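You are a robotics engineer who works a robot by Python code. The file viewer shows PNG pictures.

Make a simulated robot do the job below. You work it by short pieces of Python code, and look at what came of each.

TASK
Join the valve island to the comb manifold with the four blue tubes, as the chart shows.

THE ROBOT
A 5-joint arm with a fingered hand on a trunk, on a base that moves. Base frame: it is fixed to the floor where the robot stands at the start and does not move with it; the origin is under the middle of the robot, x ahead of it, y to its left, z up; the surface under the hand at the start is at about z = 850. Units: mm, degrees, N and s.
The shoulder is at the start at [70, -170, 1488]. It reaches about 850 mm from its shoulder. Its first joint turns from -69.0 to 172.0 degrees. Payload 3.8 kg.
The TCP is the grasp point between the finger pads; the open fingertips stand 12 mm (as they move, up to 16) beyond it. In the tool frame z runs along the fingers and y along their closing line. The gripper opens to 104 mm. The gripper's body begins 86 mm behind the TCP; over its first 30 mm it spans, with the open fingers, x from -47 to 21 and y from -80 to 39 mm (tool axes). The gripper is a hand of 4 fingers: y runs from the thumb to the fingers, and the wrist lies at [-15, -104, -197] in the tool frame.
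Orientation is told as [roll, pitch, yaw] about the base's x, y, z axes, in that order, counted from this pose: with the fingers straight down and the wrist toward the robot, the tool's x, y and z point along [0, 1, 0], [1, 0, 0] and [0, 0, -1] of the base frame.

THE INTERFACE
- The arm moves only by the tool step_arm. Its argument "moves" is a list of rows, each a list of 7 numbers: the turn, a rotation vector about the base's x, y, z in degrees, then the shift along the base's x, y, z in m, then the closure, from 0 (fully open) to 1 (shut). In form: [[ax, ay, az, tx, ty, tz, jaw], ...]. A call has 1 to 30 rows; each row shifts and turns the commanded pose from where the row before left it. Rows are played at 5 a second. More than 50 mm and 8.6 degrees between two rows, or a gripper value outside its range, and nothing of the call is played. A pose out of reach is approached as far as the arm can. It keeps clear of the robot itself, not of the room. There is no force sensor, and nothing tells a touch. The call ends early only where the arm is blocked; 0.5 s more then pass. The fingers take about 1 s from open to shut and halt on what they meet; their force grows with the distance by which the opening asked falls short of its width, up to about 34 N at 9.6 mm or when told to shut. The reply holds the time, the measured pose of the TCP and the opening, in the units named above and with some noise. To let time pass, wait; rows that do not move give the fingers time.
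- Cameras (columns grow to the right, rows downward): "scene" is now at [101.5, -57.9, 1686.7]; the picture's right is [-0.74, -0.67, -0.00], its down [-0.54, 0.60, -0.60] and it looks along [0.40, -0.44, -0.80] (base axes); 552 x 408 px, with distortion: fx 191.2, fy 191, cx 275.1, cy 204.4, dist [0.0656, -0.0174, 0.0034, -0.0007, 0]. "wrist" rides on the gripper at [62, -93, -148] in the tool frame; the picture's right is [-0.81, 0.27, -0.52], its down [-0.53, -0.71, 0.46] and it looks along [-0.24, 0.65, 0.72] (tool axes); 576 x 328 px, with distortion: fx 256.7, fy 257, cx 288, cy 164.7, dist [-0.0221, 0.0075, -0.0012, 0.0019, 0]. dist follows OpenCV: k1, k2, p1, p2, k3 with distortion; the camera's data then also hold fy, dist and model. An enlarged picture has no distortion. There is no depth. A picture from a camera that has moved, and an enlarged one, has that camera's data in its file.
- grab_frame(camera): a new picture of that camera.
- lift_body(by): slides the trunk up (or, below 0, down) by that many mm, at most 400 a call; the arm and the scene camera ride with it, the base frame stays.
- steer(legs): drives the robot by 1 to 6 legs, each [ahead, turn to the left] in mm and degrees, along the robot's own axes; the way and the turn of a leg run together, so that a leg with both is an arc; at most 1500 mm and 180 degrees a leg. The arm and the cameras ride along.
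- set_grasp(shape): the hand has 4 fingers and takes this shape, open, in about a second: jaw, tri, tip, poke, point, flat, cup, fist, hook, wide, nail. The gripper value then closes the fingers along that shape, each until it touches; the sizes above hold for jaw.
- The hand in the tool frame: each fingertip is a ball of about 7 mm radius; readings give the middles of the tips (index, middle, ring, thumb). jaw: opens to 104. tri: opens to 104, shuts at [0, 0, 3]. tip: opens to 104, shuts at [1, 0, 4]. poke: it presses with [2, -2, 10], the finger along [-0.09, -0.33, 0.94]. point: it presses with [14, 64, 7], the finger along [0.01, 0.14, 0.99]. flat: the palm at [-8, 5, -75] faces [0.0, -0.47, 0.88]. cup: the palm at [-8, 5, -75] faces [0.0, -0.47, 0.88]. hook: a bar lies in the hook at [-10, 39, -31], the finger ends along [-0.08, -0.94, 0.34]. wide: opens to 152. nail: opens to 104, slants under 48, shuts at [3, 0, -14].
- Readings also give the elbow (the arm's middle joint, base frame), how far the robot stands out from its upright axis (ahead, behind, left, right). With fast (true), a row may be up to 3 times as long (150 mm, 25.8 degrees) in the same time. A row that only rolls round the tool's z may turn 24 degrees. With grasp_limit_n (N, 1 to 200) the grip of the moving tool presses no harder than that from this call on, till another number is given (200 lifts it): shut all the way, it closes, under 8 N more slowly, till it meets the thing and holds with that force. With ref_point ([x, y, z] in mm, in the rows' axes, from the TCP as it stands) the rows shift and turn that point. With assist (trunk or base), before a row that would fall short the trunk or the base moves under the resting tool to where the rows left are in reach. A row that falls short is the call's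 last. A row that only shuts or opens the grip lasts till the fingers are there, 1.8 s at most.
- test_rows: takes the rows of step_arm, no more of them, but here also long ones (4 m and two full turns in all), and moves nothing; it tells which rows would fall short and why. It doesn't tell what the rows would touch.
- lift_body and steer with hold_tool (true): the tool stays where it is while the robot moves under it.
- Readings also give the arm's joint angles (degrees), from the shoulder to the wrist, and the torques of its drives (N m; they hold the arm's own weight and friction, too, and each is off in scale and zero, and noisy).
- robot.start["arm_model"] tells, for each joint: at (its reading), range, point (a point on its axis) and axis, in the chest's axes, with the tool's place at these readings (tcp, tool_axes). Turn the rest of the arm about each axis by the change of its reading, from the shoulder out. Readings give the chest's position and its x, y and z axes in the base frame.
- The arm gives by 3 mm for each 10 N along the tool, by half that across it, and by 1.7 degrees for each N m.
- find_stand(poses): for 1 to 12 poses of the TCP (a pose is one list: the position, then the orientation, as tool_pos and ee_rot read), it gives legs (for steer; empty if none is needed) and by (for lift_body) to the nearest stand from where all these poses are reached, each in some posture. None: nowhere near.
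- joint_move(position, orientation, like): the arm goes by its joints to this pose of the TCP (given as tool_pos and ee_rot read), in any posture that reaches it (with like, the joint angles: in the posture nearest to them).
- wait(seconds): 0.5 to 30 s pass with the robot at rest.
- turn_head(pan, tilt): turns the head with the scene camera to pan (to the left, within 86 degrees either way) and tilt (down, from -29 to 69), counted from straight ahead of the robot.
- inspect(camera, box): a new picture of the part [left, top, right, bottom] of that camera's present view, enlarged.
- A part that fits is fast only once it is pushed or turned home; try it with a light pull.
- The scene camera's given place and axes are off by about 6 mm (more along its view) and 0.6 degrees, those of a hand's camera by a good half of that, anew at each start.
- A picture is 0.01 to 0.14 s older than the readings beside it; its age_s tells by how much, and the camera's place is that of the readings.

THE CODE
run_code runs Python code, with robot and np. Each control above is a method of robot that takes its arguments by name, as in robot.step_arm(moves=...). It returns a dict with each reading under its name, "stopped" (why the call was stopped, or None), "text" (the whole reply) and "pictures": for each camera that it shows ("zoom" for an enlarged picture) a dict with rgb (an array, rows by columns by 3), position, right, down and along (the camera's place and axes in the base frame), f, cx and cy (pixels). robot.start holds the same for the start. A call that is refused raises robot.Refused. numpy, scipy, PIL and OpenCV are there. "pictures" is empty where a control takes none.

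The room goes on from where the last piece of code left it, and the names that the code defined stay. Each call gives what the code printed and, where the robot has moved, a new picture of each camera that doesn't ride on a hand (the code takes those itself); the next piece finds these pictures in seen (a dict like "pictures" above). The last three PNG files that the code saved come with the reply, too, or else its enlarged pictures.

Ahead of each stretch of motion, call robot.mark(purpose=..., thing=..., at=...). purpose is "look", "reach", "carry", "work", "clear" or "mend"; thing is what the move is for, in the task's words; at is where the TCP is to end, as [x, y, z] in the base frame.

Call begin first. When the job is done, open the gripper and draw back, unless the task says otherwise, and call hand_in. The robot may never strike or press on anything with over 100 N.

Request:
begin()

```text
The code runs in /workdir/runs/start0.
time: 0.0
tool_pos: [251.1, -351.4, 980.4]
ee_rot: [0.0, 0.1, 0.0]
opening: 103.4
shape: jaw
fingertips: [[6.1, 57.5, 3.3], [-11.0, 59.1, 4.0], [-28.7, 58.9, 0.1], [0.7, -58.2, 2.0]]
joint angles: [-53.1, 57.7, 0.0, 118.0, 0.0, -28.0, 57.7]
joint torques: [-1.9, 7.83, 0.18, 4.05, -0.01, 0.29, 0.01]
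elbow: [-56.7, -457.2, 1351.8]
trunk travel left (down, up): [-940.0, 0.0]
robot x, y, heading: [-2.9, 1.7, 0.1]
stands out: [328.0, 272.0, 309.0, 535.0]
chest position: [-0.8, -0.5, 1487.2]
chest axes: [[1.0, 0.0, 0.0], [0.0, 1.0, 0.0003], [0.0, -0.0003, 1.0]]
head pan, tilt: [-48.1, 53.4]
at 0 s; pictures: scene
```

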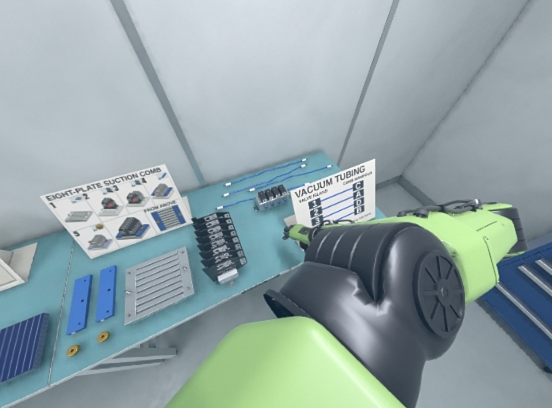

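```python
import numpy as np
from PIL import Image
print(robot.start.keys())
for k,v in robot.start.items():
    if k not in ('pictures',): print(k, v)
def save(p,name):
    Image.fromarray(np.asarray(p['rgb']).astype('uint8')).save(name)
r=robot.inspect(camera='scene',box=[180,140,390,295]); print(r['text']); save(r['pictures']['zoom'],'a.png'); print({k:v for k,v in r['pictures']['zoom'].items() if k!='rgb'}, r['pictures']['zoom']['rgb'].shape)
r=robot.inspect(camera='scene',box=[280,150,390,235]); save(r['pictures']['zoom'],'b.png')
r=robot.grab_frame(camera='wrist'); print(r['text']); save(r['pictures']['wrist'],'c.png')
```

```text
dict_keys(['stopped', 'text', 'time', 'tool_pos', 'ee_rot', 'opening', 'shape', 'fingertips', 'joint angles', 'joint torques', 'elbow', 'trunk travel left (down, up)', 'robot x, y, heading', 'stands out', 'chest position', 'chest axes', 'head pan, tilt', 'pictures', 'arm_model'])
stopped None
text time: 0.0
tool_pos: [251.1, -351.4, 980.4]
ee_rot: [0.0, 0.1, 0.0]
opening: 103.4
shape: jaw
fingertips: [[6.1, 57.5, 3.3], [-11.0, 59.1, 4.0], [-28.7, 58.9, 0.1], [0.7, -58.2, 2.0]]
joint angles: [-53.1, 57.7, 0.0, 118.0, 0.0, -28.0, 57.7]
joint torques: [-1.9, 7.83, 0.18, 4.05, -0.01, 0.29, 0.01]
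elbow: [-56.7, -457.2, 1351.8]
trunk travel left (down, up): [-940.0, 0.0]
robot x, y, heading: [-2.9, 1.7, 0.1]
stands out: [328.0, 272.0, 309.0, 535.0]
chest position: [-0.8, -0.5, 1487.2]
chest axes: [[1.0, 0.0, 0.0], [0.0, 1.0, 0.0003], [0.0, -0.0003, 1.0]]
head pan, tilt: [-48.1, 53.4]
time 0.0
tool_pos [251.1, -351.4, 980.4]
ee_rot [0.0, 0.1, 0.0]
opening 103.4
shape jaw
fingertips [[6.1, 57.5, 3.3], [-11.0, 59.1, 4.0], [-28.7, 58.9, 0.1], [0.7, -58.2, 2.0]]
joint angles [-53.1, 57.7, 0.0, 118.0, 0.0, -28.0, 57.7]
joint torques [-1.9, 7.83, 0.18, 4.05, -0.01, 0.29, 0.01]
elbow [-56.7, -457.2, 1351.8]
trunk travel left (down, up) [-940.0, 0.0]
robot x, y, heading [-2.9, 1.7, 0.1]
stands out [328.0, 272.0, 309.0, 535.0]
chest position [-0.8, -0.5, 1487.2]
chest axes [[1.0, 0.0, 0.0], [0.0, 1.0, 0.0003], [0.0, -0.0003, 1.0]]
head pan, tilt [-48.1, 53.4]
arm_model {'at': [-53.06, 57.74, 0.0, 117.98, 0.0, -27.96, 57.74], 'range': [[-66.0, 170.0], [-23.0, 147.0], [0.0, 0.0], [2.0, 144.0], [0.0, 0.0], [-115.0, 115.0], [-172.0, 172.0]], 'point': [[70.0, -100.0, 0.1], [70.0, -169.2, 0.1], [26.6, -255.3, -32.5], [-57.0, -456.4, -132.4], [6.5, -442.5, -202.3], [147.3, -366.1, -309.4], [180.4, -366.1, -353.3]], 'axis': [[0.0, -1.0, 0.0003], [-0.6009, 0.0002, 0.7993], [0.0, 0.0, 0.0], [0.6759, -0.5336, 0.5083], [0.0, 0.0, 0.0], [0.6759, -0.5336, 0.5083], [0.6011, 0.0001, -0.7992]], 'slides': [False, False, False, False, False, False, False], 'tcp': [251.6, -351.1, -506.7], 'tool_axes': [[-0.0002, 1.0, -0.0001], [1.0, 0.0002, -0.0009], [-0.0009, -0.0001, -1.0]]}
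2.68 times; it has an f, cx and cy of its own
{'position': array([ 101.5,  -57.9, 1686.7]), 'right': array([-7.449e-01, -6.672e-01, -2.000e-04]), 'down': array([-0.5357,  0.5982, -0.596 ]), 'along': array([ 0.3978, -0.4439, -0.803 ]), 'f': 511.8, 'cx': 250.4, 'cy': 172.0, 'age_s': 0.036} (411, 552, 3)
taken
at 0 s; pictures: a.png, b.png, c.png
```

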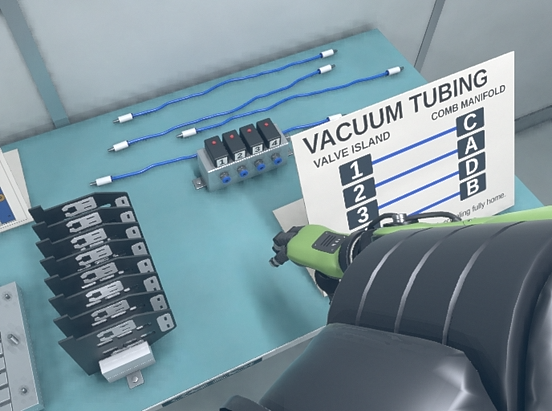

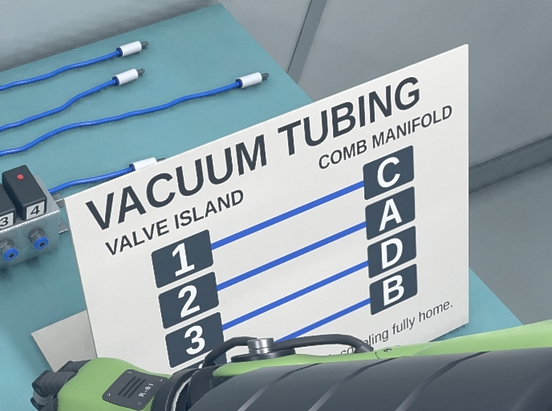

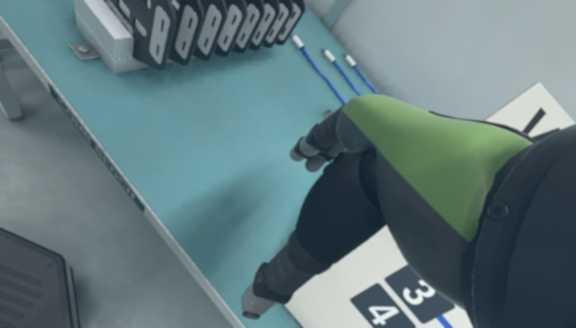

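```python
def zoom(box,name,cam='scene'):
    r=robot.inspect(camera=cam,box=box); p=r['pictures']['zoom']; 
    im=Image.fromarray(np.asarray(p['rgb']).astype('uint8')); im=im.resize((im.width*2,im.height*2),Image.LANCZOS); im.save(name); return p
zv=zoom([240,172,302,218],'a.png')
zc=zoom([170,200,280,295],'b.png')
zt=zoom([205,148,345,225],'c.png')
for p in (zv,zc,zt): print({k:v for k,v in p.items() if k!='rgb'}, p['rgb'].shape)
```

```text
{'position': array([ 101.5,  -57.9, 1686.7]), 'right': array([-7.449e-01, -6.672e-01, -2.000e-04]), 'down': array([-0.5357,  0.5982, -0.596 ]), 'along': array([ 0.3978, -0.4439, -0.803 ]), 'f': 1704.5, 'cx': 312.1, 'cy': 289.2, 'age_s': 0.036} (411, 552, 3)
{'position': array([ 101.5,  -57.9, 1686.7]), 'right': array([-7.449e-01, -6.672e-01, -2.000e-04]), 'down': array([-0.5357,  0.5982, -0.596 ]), 'along': array([ 0.3978, -0.4439, -0.803 ]), 'f': 839.3, 'cx': 491.6, 'cy': 19.6, 'age_s': 0.036} (411, 552, 3)
{'position': array([ 101.5,  -57.9, 1686.7]), 'right': array([-7.449e-01, -6.672e-01, -2.000e-04]), 'down': array([-0.5357,  0.5982, -0.596 ]), 'along': array([ 0.3978, -0.4439, -0.803 ]), 'f': 760.0, 'cx': 276.1, 'cy': 276.4, 'age_s': 0.036} (411, 552, 3)
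at 0 s; pictures: a.png, b.png, c.png
```

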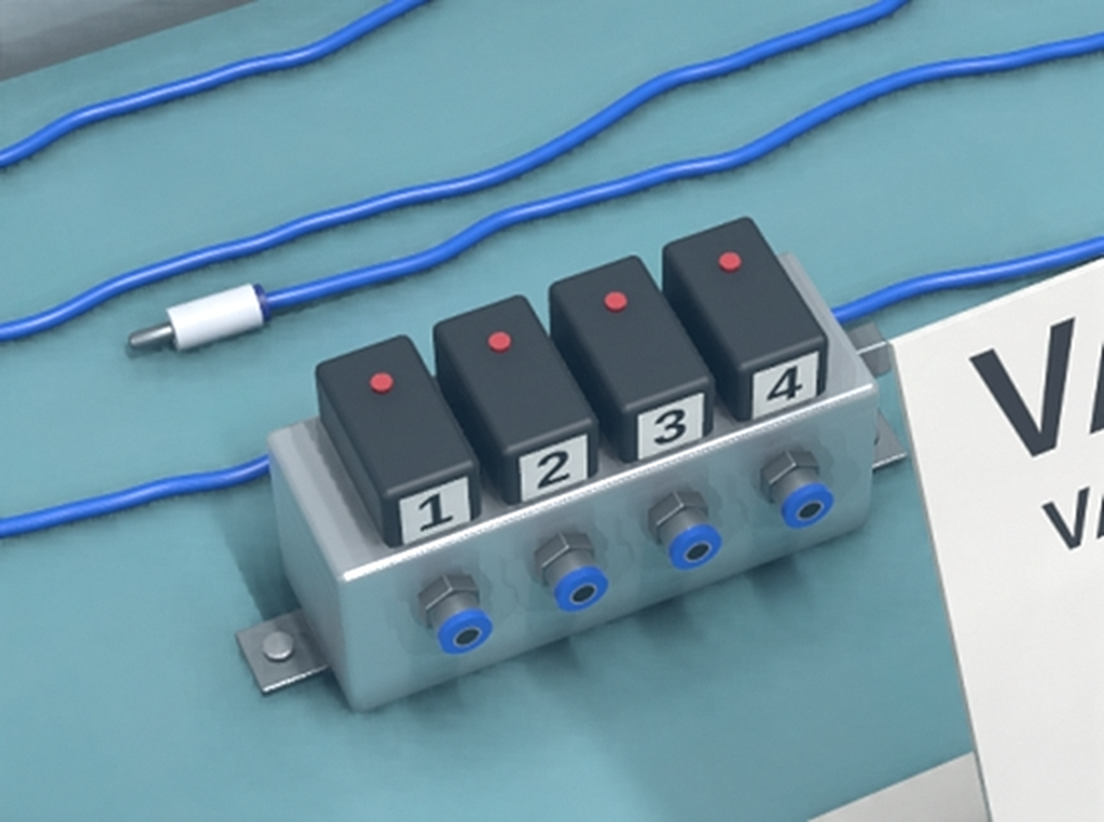

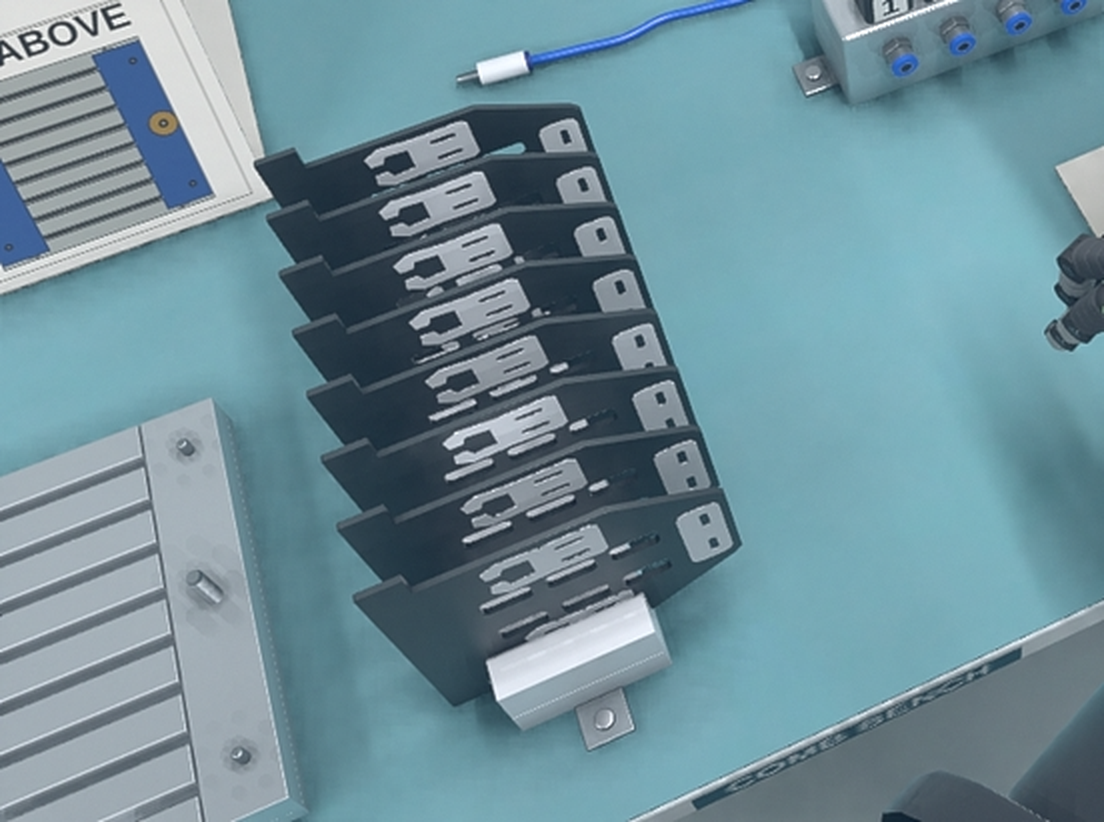

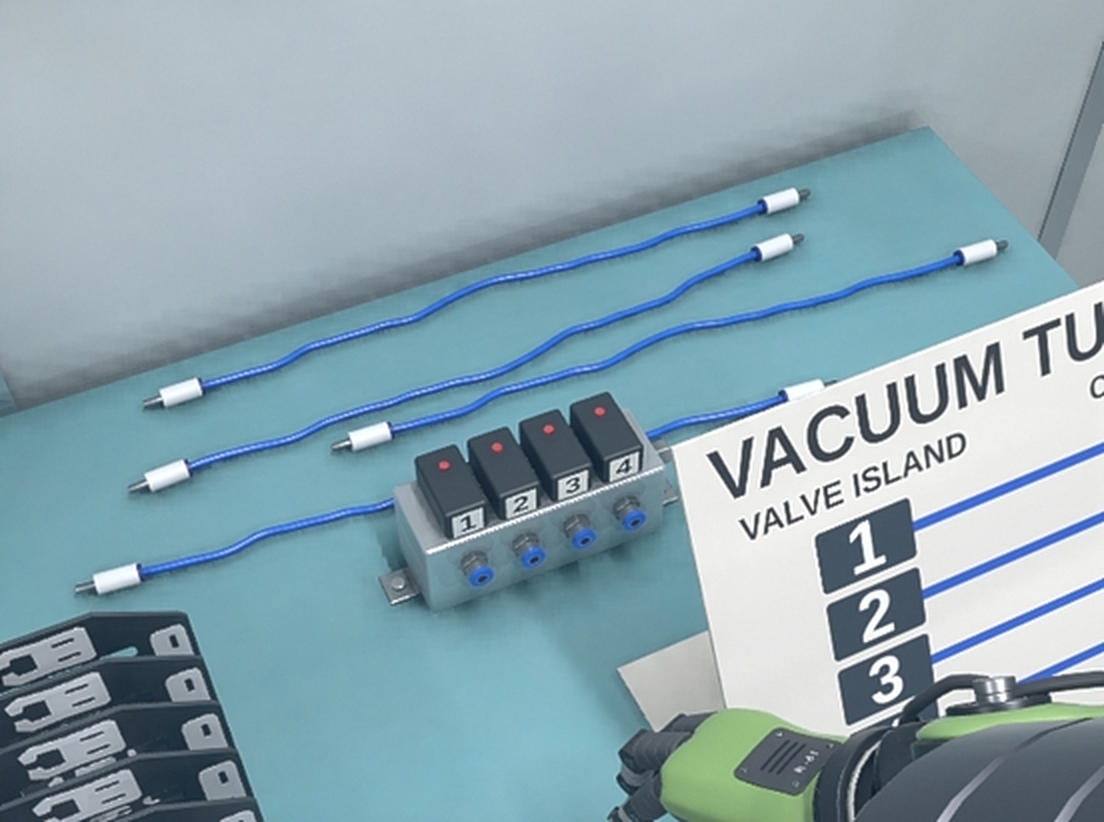

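```python
import cv2
def ray(p,u,v):
    d=np.array(p['right'])*(u-p['cx'])/p['f']+np.array(p['down'])*(v-p['cy'])/p.get('fy',p['f'])+np.array(p['along'])
    return d/np.linalg.norm(d)
def onz(p,u,v,z):
    d=ray(p,u,v); o=np.array(p['position']); return o+d*(z-o[2])/d[2]
def proj(p,X):
    d=np.array(X)-np.array(p['position']); z=d@p['along']
    return np.array([p['cx']+p['f']*(d@p['right'])/z, p['cy']+p['f']*(d@p['down'])/z])
np.set_printoptions(precision=1,suppress=True)
for n,(u,v) in dict(t1l=(180,393),t1r=(780,200),t2l=(165,476),t2r=(773,247),t3l=(368,436),t3r=(976,252),t4l=(115,580),t4r=(802,391)).items():
    print(n,onz(zt,u/2,v/2,856))
for n,(u,v) in dict(backcorner=(928,127),back=(10,412),foot=(398,585),vl=(430,612),vr=(662,520)).items():
    print(n,onz(zt,u/2,v/2,850))
for n,(u,v) in dict(e1=(660,815),e2=(1100,605),foot=(605,718),pl=(457,703)).items():
    print(n,onz(zc,u/2,v/2,850))
zoom([0,150,200,300],'a.png')
zoom([0,250,200,400],'b.png')
zoom([330,130,552,300],'c.png')
```

```text
t1l [ 815.8 -443.3  856. ]
t1r [ 614.5 -911.1  856. ]
t2l [ 762.1 -384.8  856. ]
t2r [ 584.7 -861.9  856. ]
t3l [ 682.1 -506.6  856. ]
t3r [ 460.5 -965.2  856. ]
t4l [ 716.6 -304.3  856. ]
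t4r [ 474.9 -751.2  856. ]
backcorner [  579.9 -1079.2   850. ]
back [ 899.5 -350.3  850. ]
foot [ 575.5 -430.8  850. ]
vl [ 543.9 -429.5  850. ]
vr [ 478.  -592.7  850. ]
e1 [329.3 -88.1 850. ]
e2 [ 239.4 -298.5  850. ]
foot [381.2 -99.3 850. ]
pl [439.4 -56.4 850. ]
at 0 s; pictures: a.png, b.png, c.png
```

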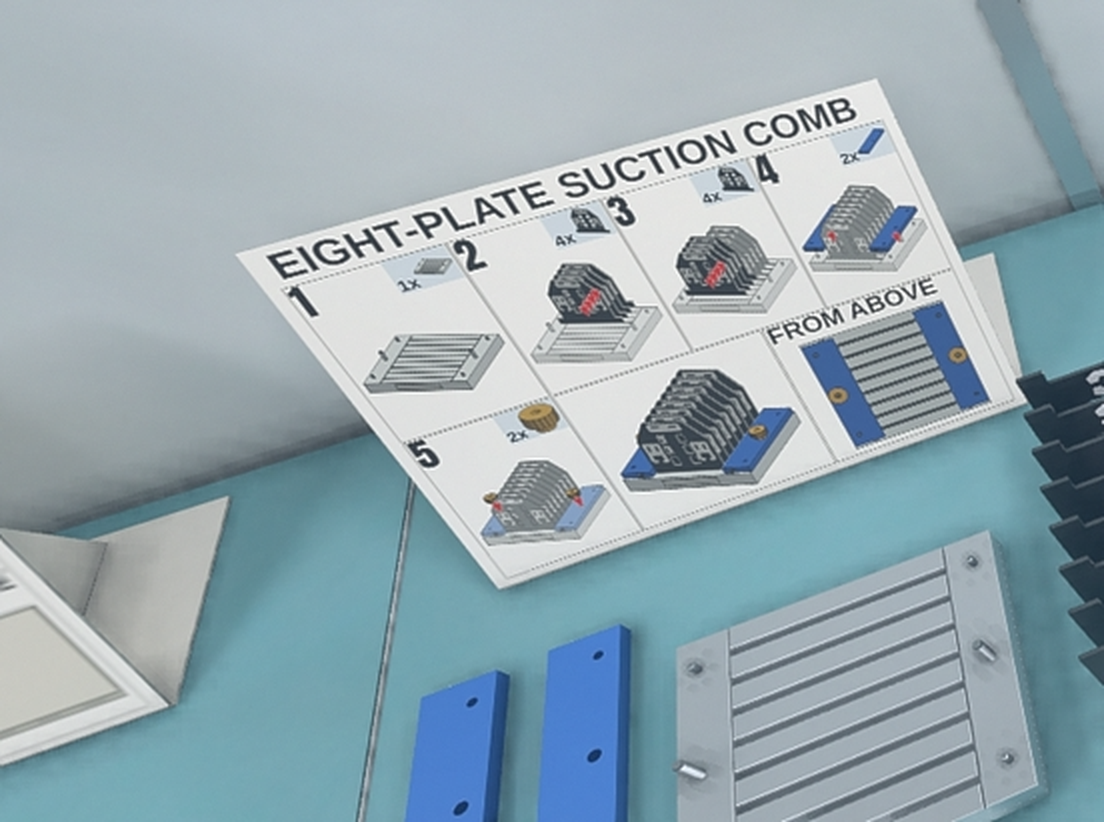

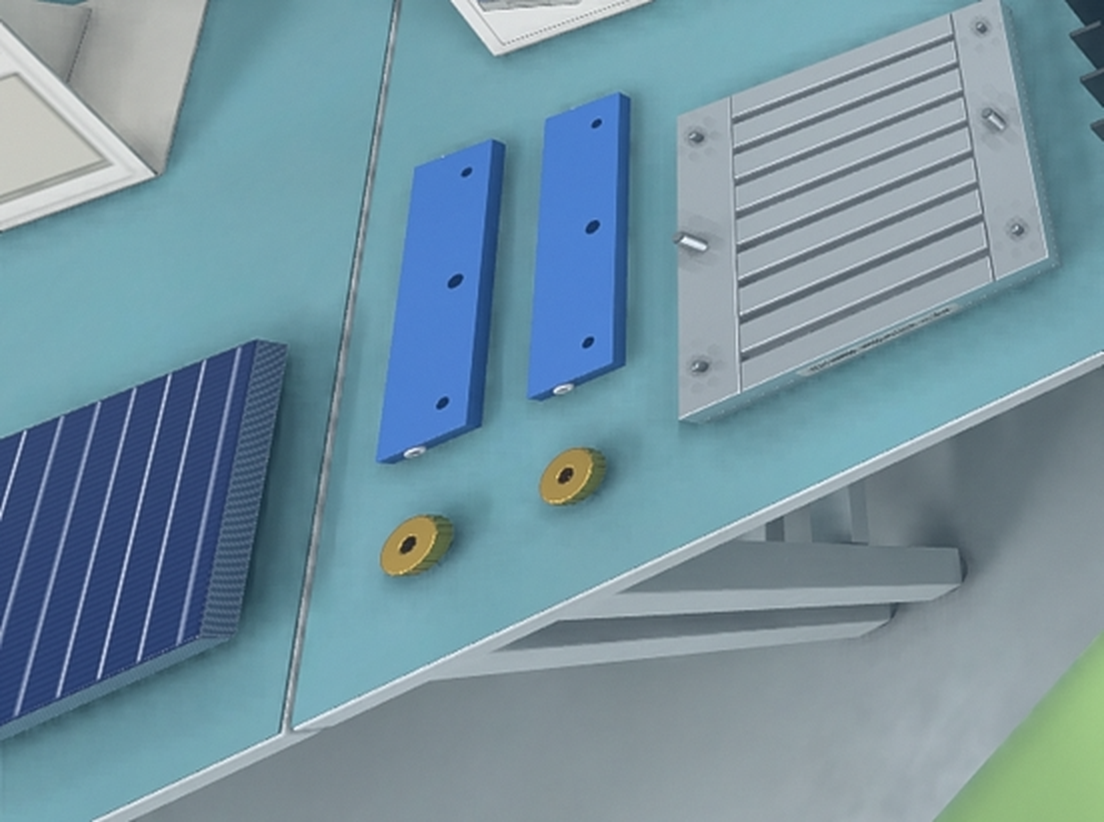

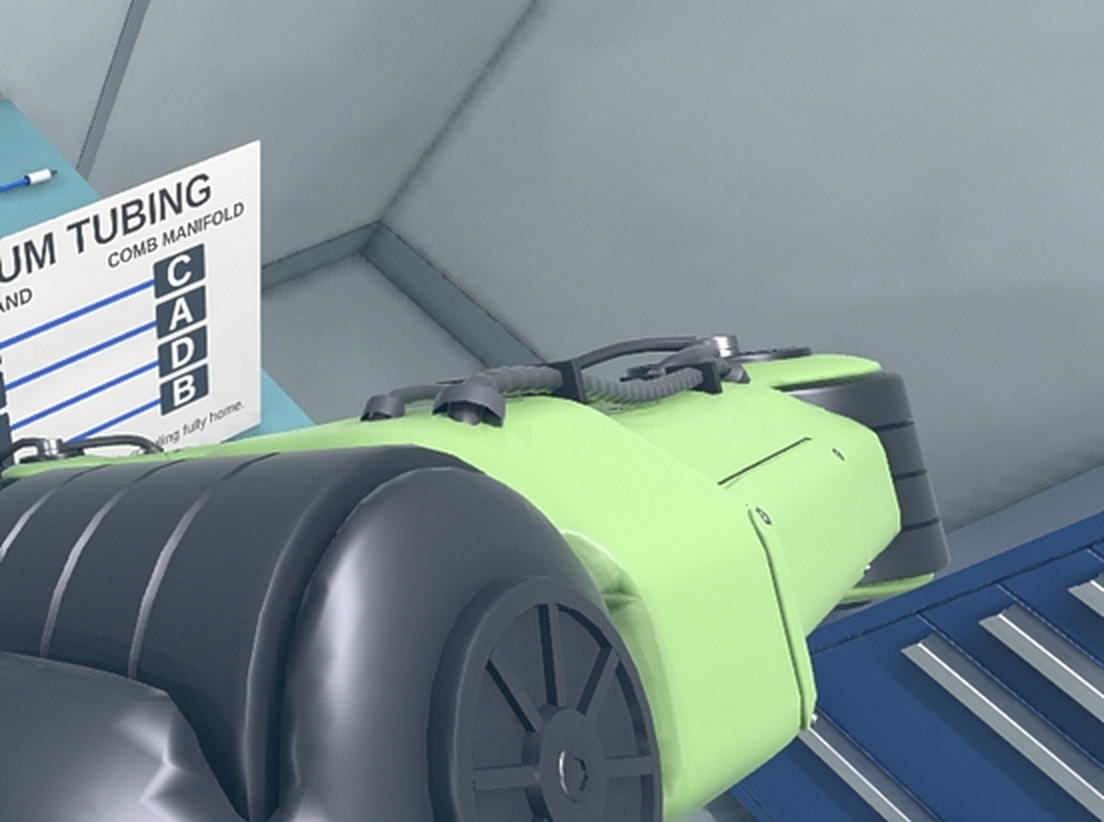

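```python
th=np.radians(-23.5)
U=np.array([np.cos(th),np.sin(th),0]); V=np.array([-np.sin(th),np.cos(th),0]); Z=np.array([0,0,1.])
def T(X): return np.array([X@U,X@V,X[2]])
def B(t): return t[0]*U+t[1]*V+t[2]*Z
zch=zoom([275,150,390,260],'a.png')
print(T(onz(zt,617/2,667/2,850)))
zw=zoom([250,130,576,328],'b.png','wrist')
zw2=zoom([0,0,326,328],'c.png','wrist')
print({k:v for k,v in zw.items() if k!='rgb'})
```

```text
[ 579.2 -271.2  850. ]
{'position': array([ 159.3, -288.3, 1129. ]), 'right': array([ 0.3, -0.8,  0.5]), 'down': array([-0.7, -0.5, -0.5]), 'along': array([ 0.6, -0.2, -0.7]), 'f': 417.9, 'cx': 92.0, 'cy': 56.4, 'age_s': 0.024}
at 0 s; pictures: a.png, b.png, c.png
```

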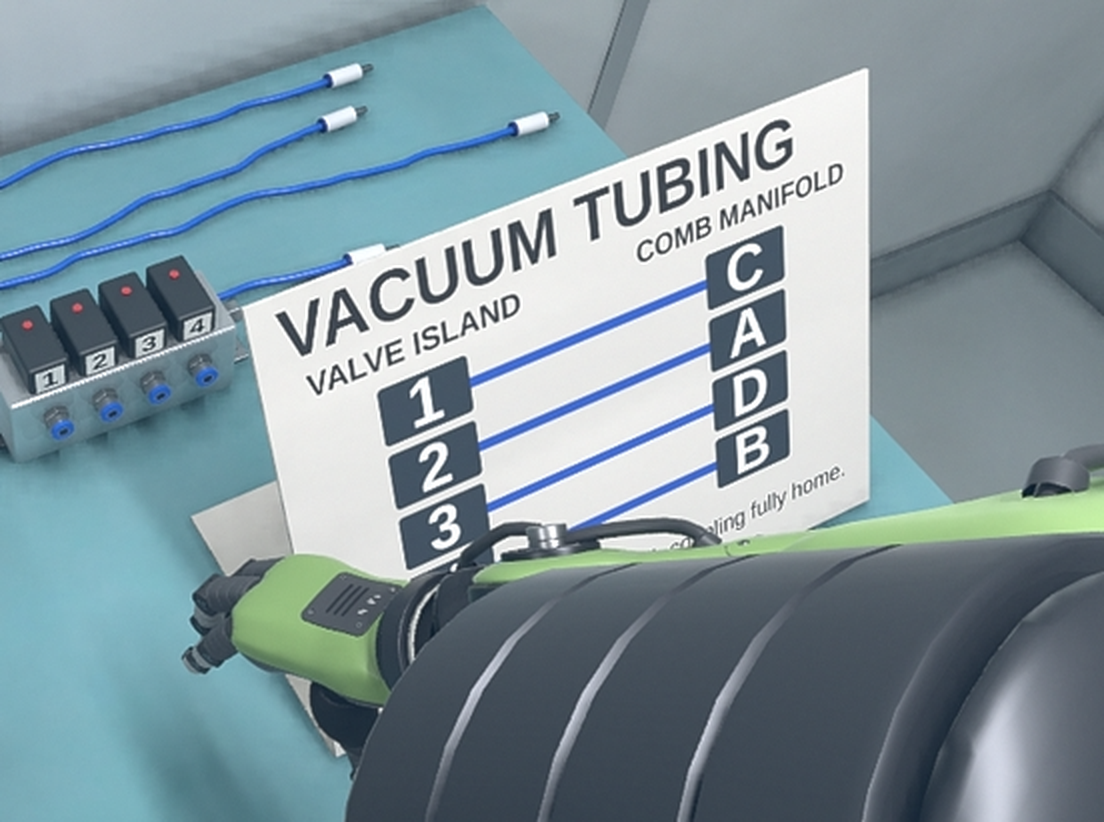

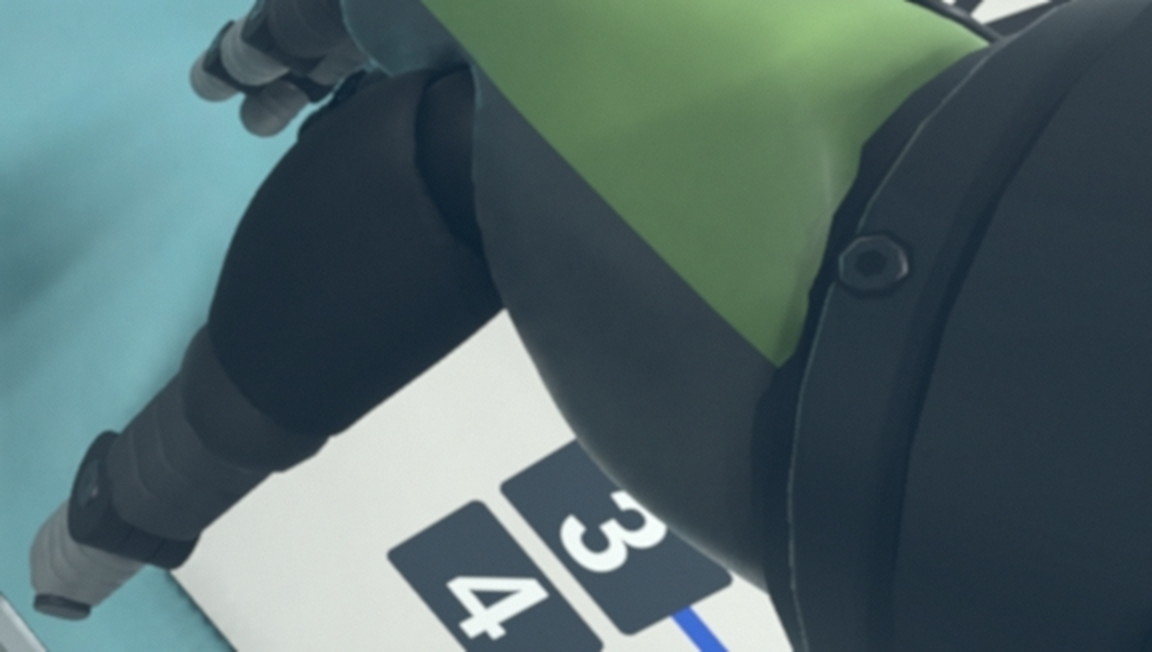

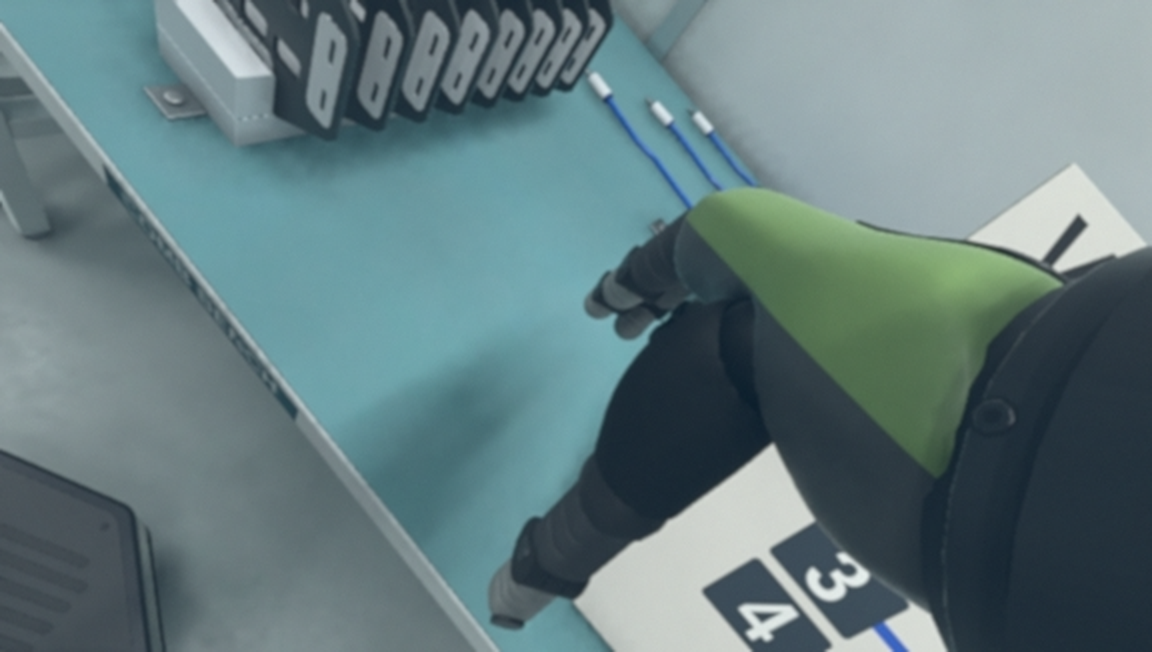

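```python
def tri(*obs):
    A=np.zeros((3,3));b=np.zeros(3)
    for p,u,v in obs:
        d=ray(p,u,v); M=np.eye(3)-np.outer(d,d); A+=M; b+=M@np.array(p['position'])
    X=np.linalg.solve(A,b)
    res=[np.linalg.norm(np.cross(X-np.array(p['position']),ray(p,u,v))) for p,u,v in obs]
    return X,np.array(res)
X,res=tri((zch,243/2,304/2),(zw2,1075/2,163/2)); print('TL',T(X),res)
print('TR',T(onz(zch,868/2,68/2,X[2])))
print('BR',T(onz(zch,868/2,500/2,850)),'BL',T(onz(zch,335/2,757/2,850)),T(onz(zw2,572/2,600/2,850)))
print('stand',T(onz(zch,192/2,517/2,850)))
X,res=tri((zc,605/2,718/2),(zw2,175/2,97/2)); print('foot',T(X),res)
X,res=tri((zt,115/2,580/2),(zw2,598/2,85/2)); print('t4l',T(X),res)
X,res=tri((zt,165/2,476/2),(zw2,661/2,113/2)); print('t2l',T(X),res)
X,res=tri((zt,180/2,393/2),(zw2,702/2,122/2)); print('t1l',T(X),res)
X,res=tri((zc,741/2,545/2),(zw2,330/2,138/2)); print('plate corner',T(X),res)
X,res=tri((zc,722/2,490/2),(zw2,359/2,35/2)); print('plate corner2',T(X),res)
for uv in [(0,450),(135,505),(165,650)]:
  for z in (200,300): print('base',z,onz(zw2,uv[0]/2,uv[1]/2,z))
print('leg',T(onz(zw2,35/2,232/2,0)))
from scipy.spatial.transform import Rotation as Ro
am=robot.start['arm_model']
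JI=[0,1,3,5,6]
q0=np.array(am['at'])[JI]; PT=np.array(am['point'])[JI]; AX=np.array(am['axis'])[JI]; AX=AX/np.linalg.norm(AX,axis=1)[:,None]
RNG=np.array(am['range'])[JI]
R0=np.array(am['tool_axes']).T; P0=np.array(am['tcp'])
def fk(q,pts=False):
    R=np.eye(3); t=np.zeros(3); out=[]
    for i in range(5):
        out.append(R@PT[i]+t)
        Ri=Ro.from_rotvec(AX[i]*np.radians(q[i]-q0[i])).as_matrix()
        t=R@(PT[i]-Ri@PT[i])+t; R=R@Ri
    if pts: return R@P0+t,R@R0,np.array(out)
    return R@P0+t,R@R0
np.set_printoptions(precision=2,suppress=True)
print(fk(np.zeros(5),True))
```

```text
TL [ 537.7 -269.7 1116.1] [1.6 1.6]
TR [ 546.9 -698.7 1116.1]
BR [ 394.4 -703.6  850. ] BL [ 384.4 -274.8  850. ] [ 385.  -308.2  850. ]
stand [ 577.4 -271.5  850. ]
foot [385.4  60.4 857.7] [1.3 1.3]
t4l [772.7   9.  859.9] [3.2 3.2]
t2l [847.1 -46.2 859.3] [3.1 3.1]
t1l [917.5 -77.5 860.8] [3.7 3.7]
plate corner [418.2 -25.1 905.9] [1.6 1.6]
plate corner2 [421.  -25.  970.1] [0.7 0.7]
base 200 [255.3  76.6 200. ]
base 300 [245.   37.3 300. ]
base 200 [258.9 -90.3 200. ]
base 300 [ 248.2 -111.6  300. ]
base 200 [ 130.1 -234.1  200. ]
base 300 [ 133.2 -239.9  300. ]
leg [396.  614.9   0. ]
(array([  34.68, -154.51, -843.26]), array([[-0. ,  0.8, -0.6],
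       [ 1. , -0. , -0. ],
       [-0. , -0.6, -0.8]]), array([[  70.  , -100.  ,    0.1 ],
       [  70.02, -169.2 ,    0.11],
       [  99.64, -169.36, -339.44],
       [  69.96, -169.38, -622.88],
       [  69.99, -169.45, -677.86]]))
at 0 s; pictures: none, as the robot has not moved
```

```python
zr=zoom([330,130,552,300],'a.png')
print('room corner',T(onz(zr,360/2,255/2,0)),'wall',T(onz(zr,490/2,365/2,0)),T(onz(zr,265/2,290/2,0)))
zr2=zoom([360,200,552,408],'b.png')
print({k:v for k,v in zr2.items() if k!='rgb'})
zl=zoom([20,280,300,408],'c.png')
```

```text
room corner [  956.01 -1967.38     0.  ] wall [  583.09 -1979.2      0.  ] [  964.79 -1677.55     0.  ]
{'position': array([ 101.5,  -57.9, 1686.7]), 'right': array([-0.74, -0.67, -0.  ]), 'down': array([-0.54,  0.6 , -0.6 ]), 'along': array([ 0.4 , -0.44, -0.8 ]), 'f': 396.8, 'cx': -10.4, 'cy': 10.9, 'age_s': 0.036}
at 0 s; pictures: a.png, b.png, c.png
```

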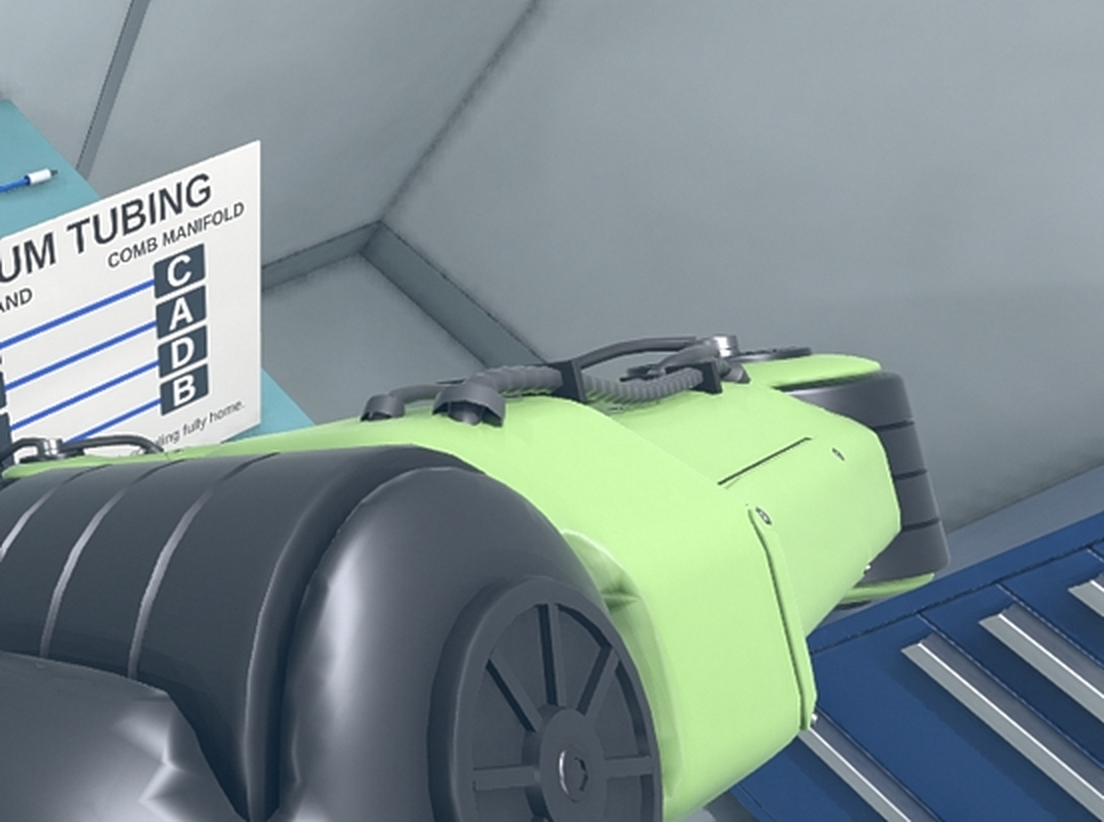

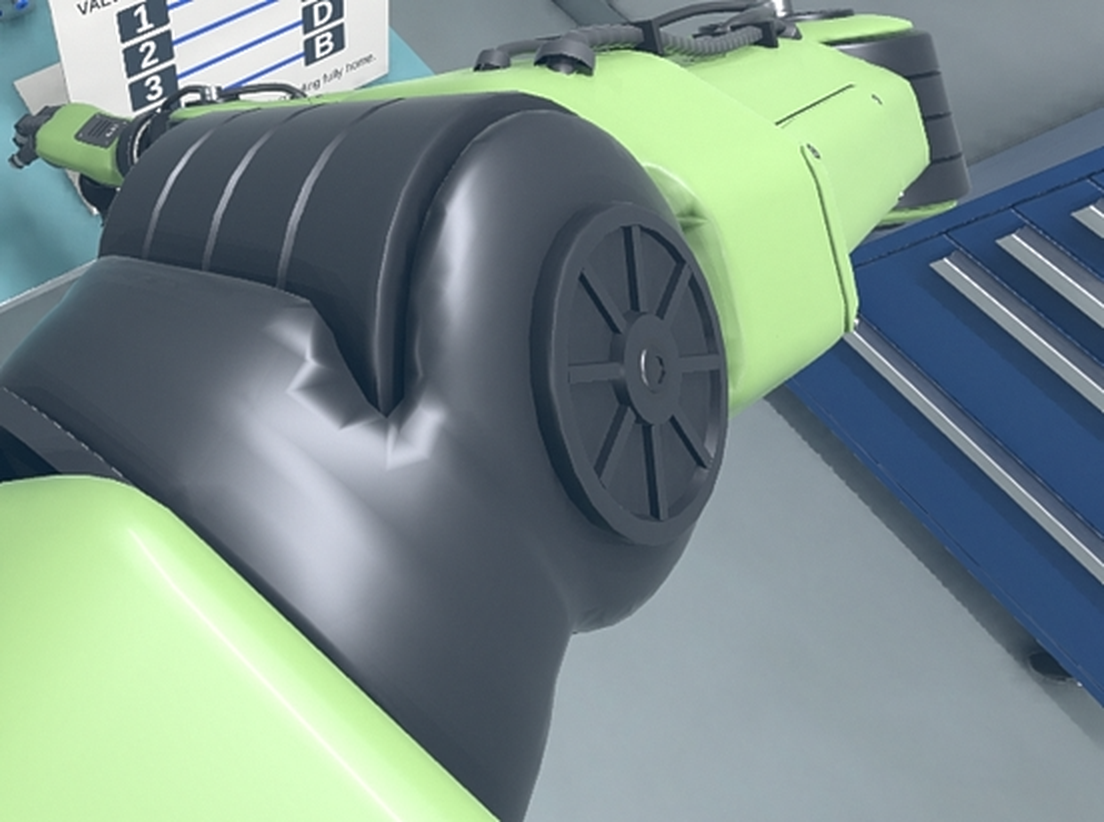

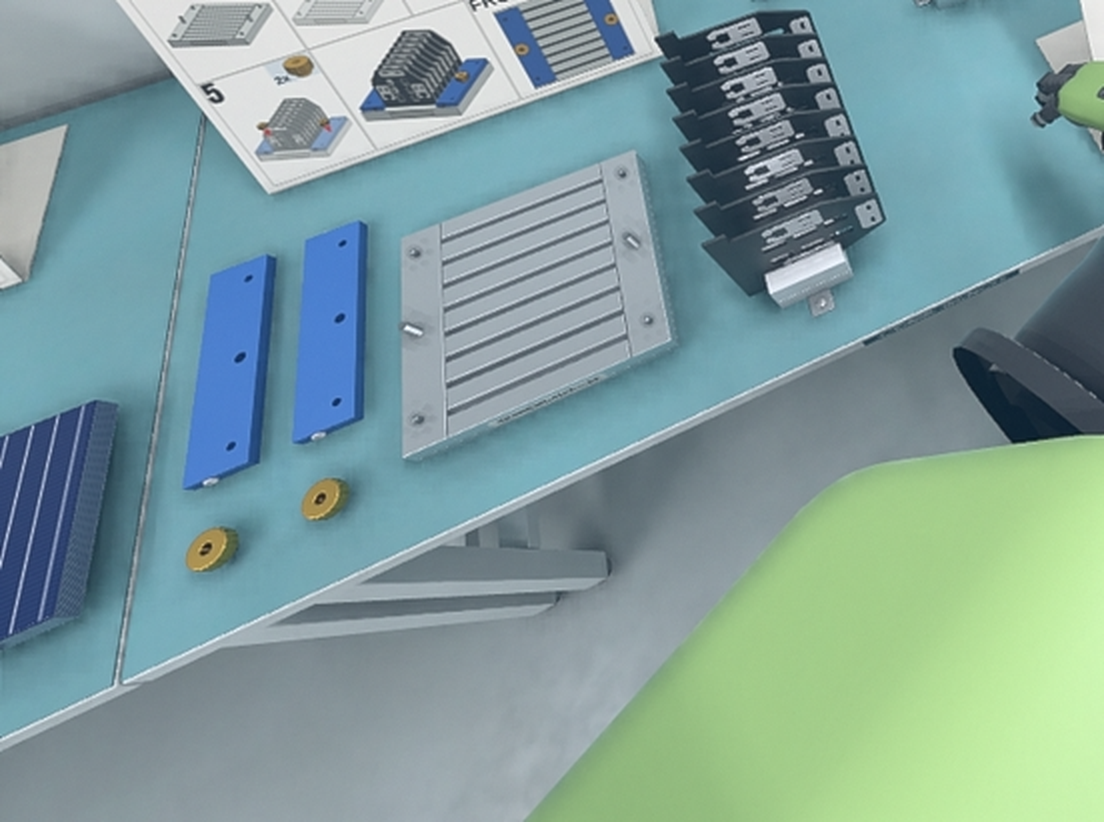

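```python
for uv in [(765,395),(1045,670),(1100,720)]: print('cab',T(onz(zr2,uv[0]/2,uv[1]/2,0)),T(onz(zr2,uv[0]/2,uv[1]/2,100)))
print('table left end',T(onz(zl,120/2,683/2,850)),'legs',T(onz(zl,608/2,575/2,0)),T(onz(zl,555/2,605/2,0)))
print('table right', T(onz(zch,482/2,5/2,850)),T(onz(zch,950/2,503/2,850)))
# valve island: top of body corners, assuming bottom edge at 850
for n,uv in dict(bl=(357,712),br=(866,525)).items(): print(n,T(onz(zv,uv[0]/2,uv[1]/2,850)))
def onu(p,u,v,uu):
    d=ray(p,u,v); o=np.array(p['position']); return o+d*(uu-o@U)/(d@U)
uf=T(onz(zv,357/2,712/2,850))[0]
for n,uv in dict(tl=(343,578),tr=(876,385),h1=(447,598),h2=(563,556),h3=(677,515),h4=(789,474)).items(): print(n,T(onu(zv,uv[0]/2,uv[1]/2,uf)))
zz=T(onu(zv,447/2,598/2,uf))[2]
for n,uv in dict(p1=(467,636),p2=(583,593),p3=(697,551),p4=(809,509)).items(): print(n,T(onz(zv,uv[0]/2,uv[1]/2,zz)))
zt_=T(onu(zv,343/2,578/2,uf))[2]
print('back',T(onz(zv,270/2,432/2,zt_)))
print('valve top',T(onu(zv,385/2,492/2,uf+5)))
for uv in [(128,345),(170,333),(262,303),(273,300)]: print(T(onz(zv,uv[0]/2,uv[1]/2,857)))
for uv in [(167,312),(179,350)]: print(T(onz(zv,uv[0]/2,uv[1]/2,857)))
```

```text
cab [ -217.54 -1555.2      0.  ] [ -197.75 -1463.74   100.  ]
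cab [ -687.13 -1575.67     0.  ] [ -639.51 -1483.     100.  ]
cab [ -759.54 -1584.66     0.  ] [ -707.62 -1491.45   100.  ]
table left end [342.21 648.83 850.  ] legs [390.07 594.55   0.  ] [385.59 680.69   0.  ]
table right [ 963.77 -757.48  850.  ] [ 368.76 -753.48  850.  ]
bl [ 668.91 -178.77  850.  ]
br [ 668.21 -348.05  850.  ]
tl [ 668.91 -179.06  916.61]
tr [ 668.91 -347.43  917.03]
h1 [ 668.91 -209.58  889.73]
h2 [ 668.91 -246.4   889.57]
h3 [ 668.91 -283.26  889.27]
h4 [ 668.91 -320.15  889.33]
p1 [ 654.02 -209.54  889.73]
p2 [ 654.1  -246.15  889.73]
p3 [ 654.1  -282.77  889.73]
p4 [ 654.34 -319.52  889.73]
back [ 726.87 -179.46  916.61]
valve top [ 673.91 -195.37  941.35]
[ 826.47 -164.05  857.  ]
[ 825.62 -177.98  857.  ]
[ 825.24 -209.33  857.  ]
[ 824.95 -213.02  857.  ]
[ 834.4  -180.17  857.  ]
[ 817.71 -178.13  857.  ]
at 0 s; pictures: none, as the robot has not moved
```

```python
z1=zoom([278,180,302,204],'a.png')
for uv in [(875,325),(858,348),(890,342),(865,375),(905,455),(880,408),(875,440)]:
    print(uv,[T(onz(zv,uv[0]/2,uv[1]/2,z)) for z in (852,880,917)])
z2=zoom([240,182,262,198],'b.png')
z3=zoom([140,60,240,130],'c.png','wrist')
```

```text
(875, 325) [array([ 738.17, -386.93,  852.  ]), array([ 717.3 , -374.37,  880.  ]), array([ 689.73, -357.78,  917.  ])]
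(858, 348) [array([ 731.78, -377.52,  852.  ]), array([ 711.13, -365.28,  880.  ]), array([ 683.84, -349.11,  917.  ])]
(890, 342) [array([ 729.74, -388.02,  852.  ]), array([ 709.16, -375.43,  880.  ]), array([ 681.96, -358.79,  917.  ])]
(865, 375) [array([ 720.77, -374.42,  852.  ]), array([ 700.49, -362.28,  880.  ]), array([ 673.69, -346.25,  917.  ])]
(905, 455) [array([ 686.43, -370.94,  852.  ]), array([ 667.3 , -358.92,  880.  ]), array([ 642.02, -343.04,  917.  ])]
(880, 408) [array([ 706.65, -372.54,  852.  ]), array([ 686.85, -360.46,  880.  ]), array([ 660.67, -344.51,  917.  ])]
(875, 440) [array([ 695.73, -365.15,  852.  ]), array([ 676.28, -353.33,  880.  ]), array([ 650.59, -337.7 ,  917.  ])]
at 0 s; pictures: a.png, b.png, c.png
```

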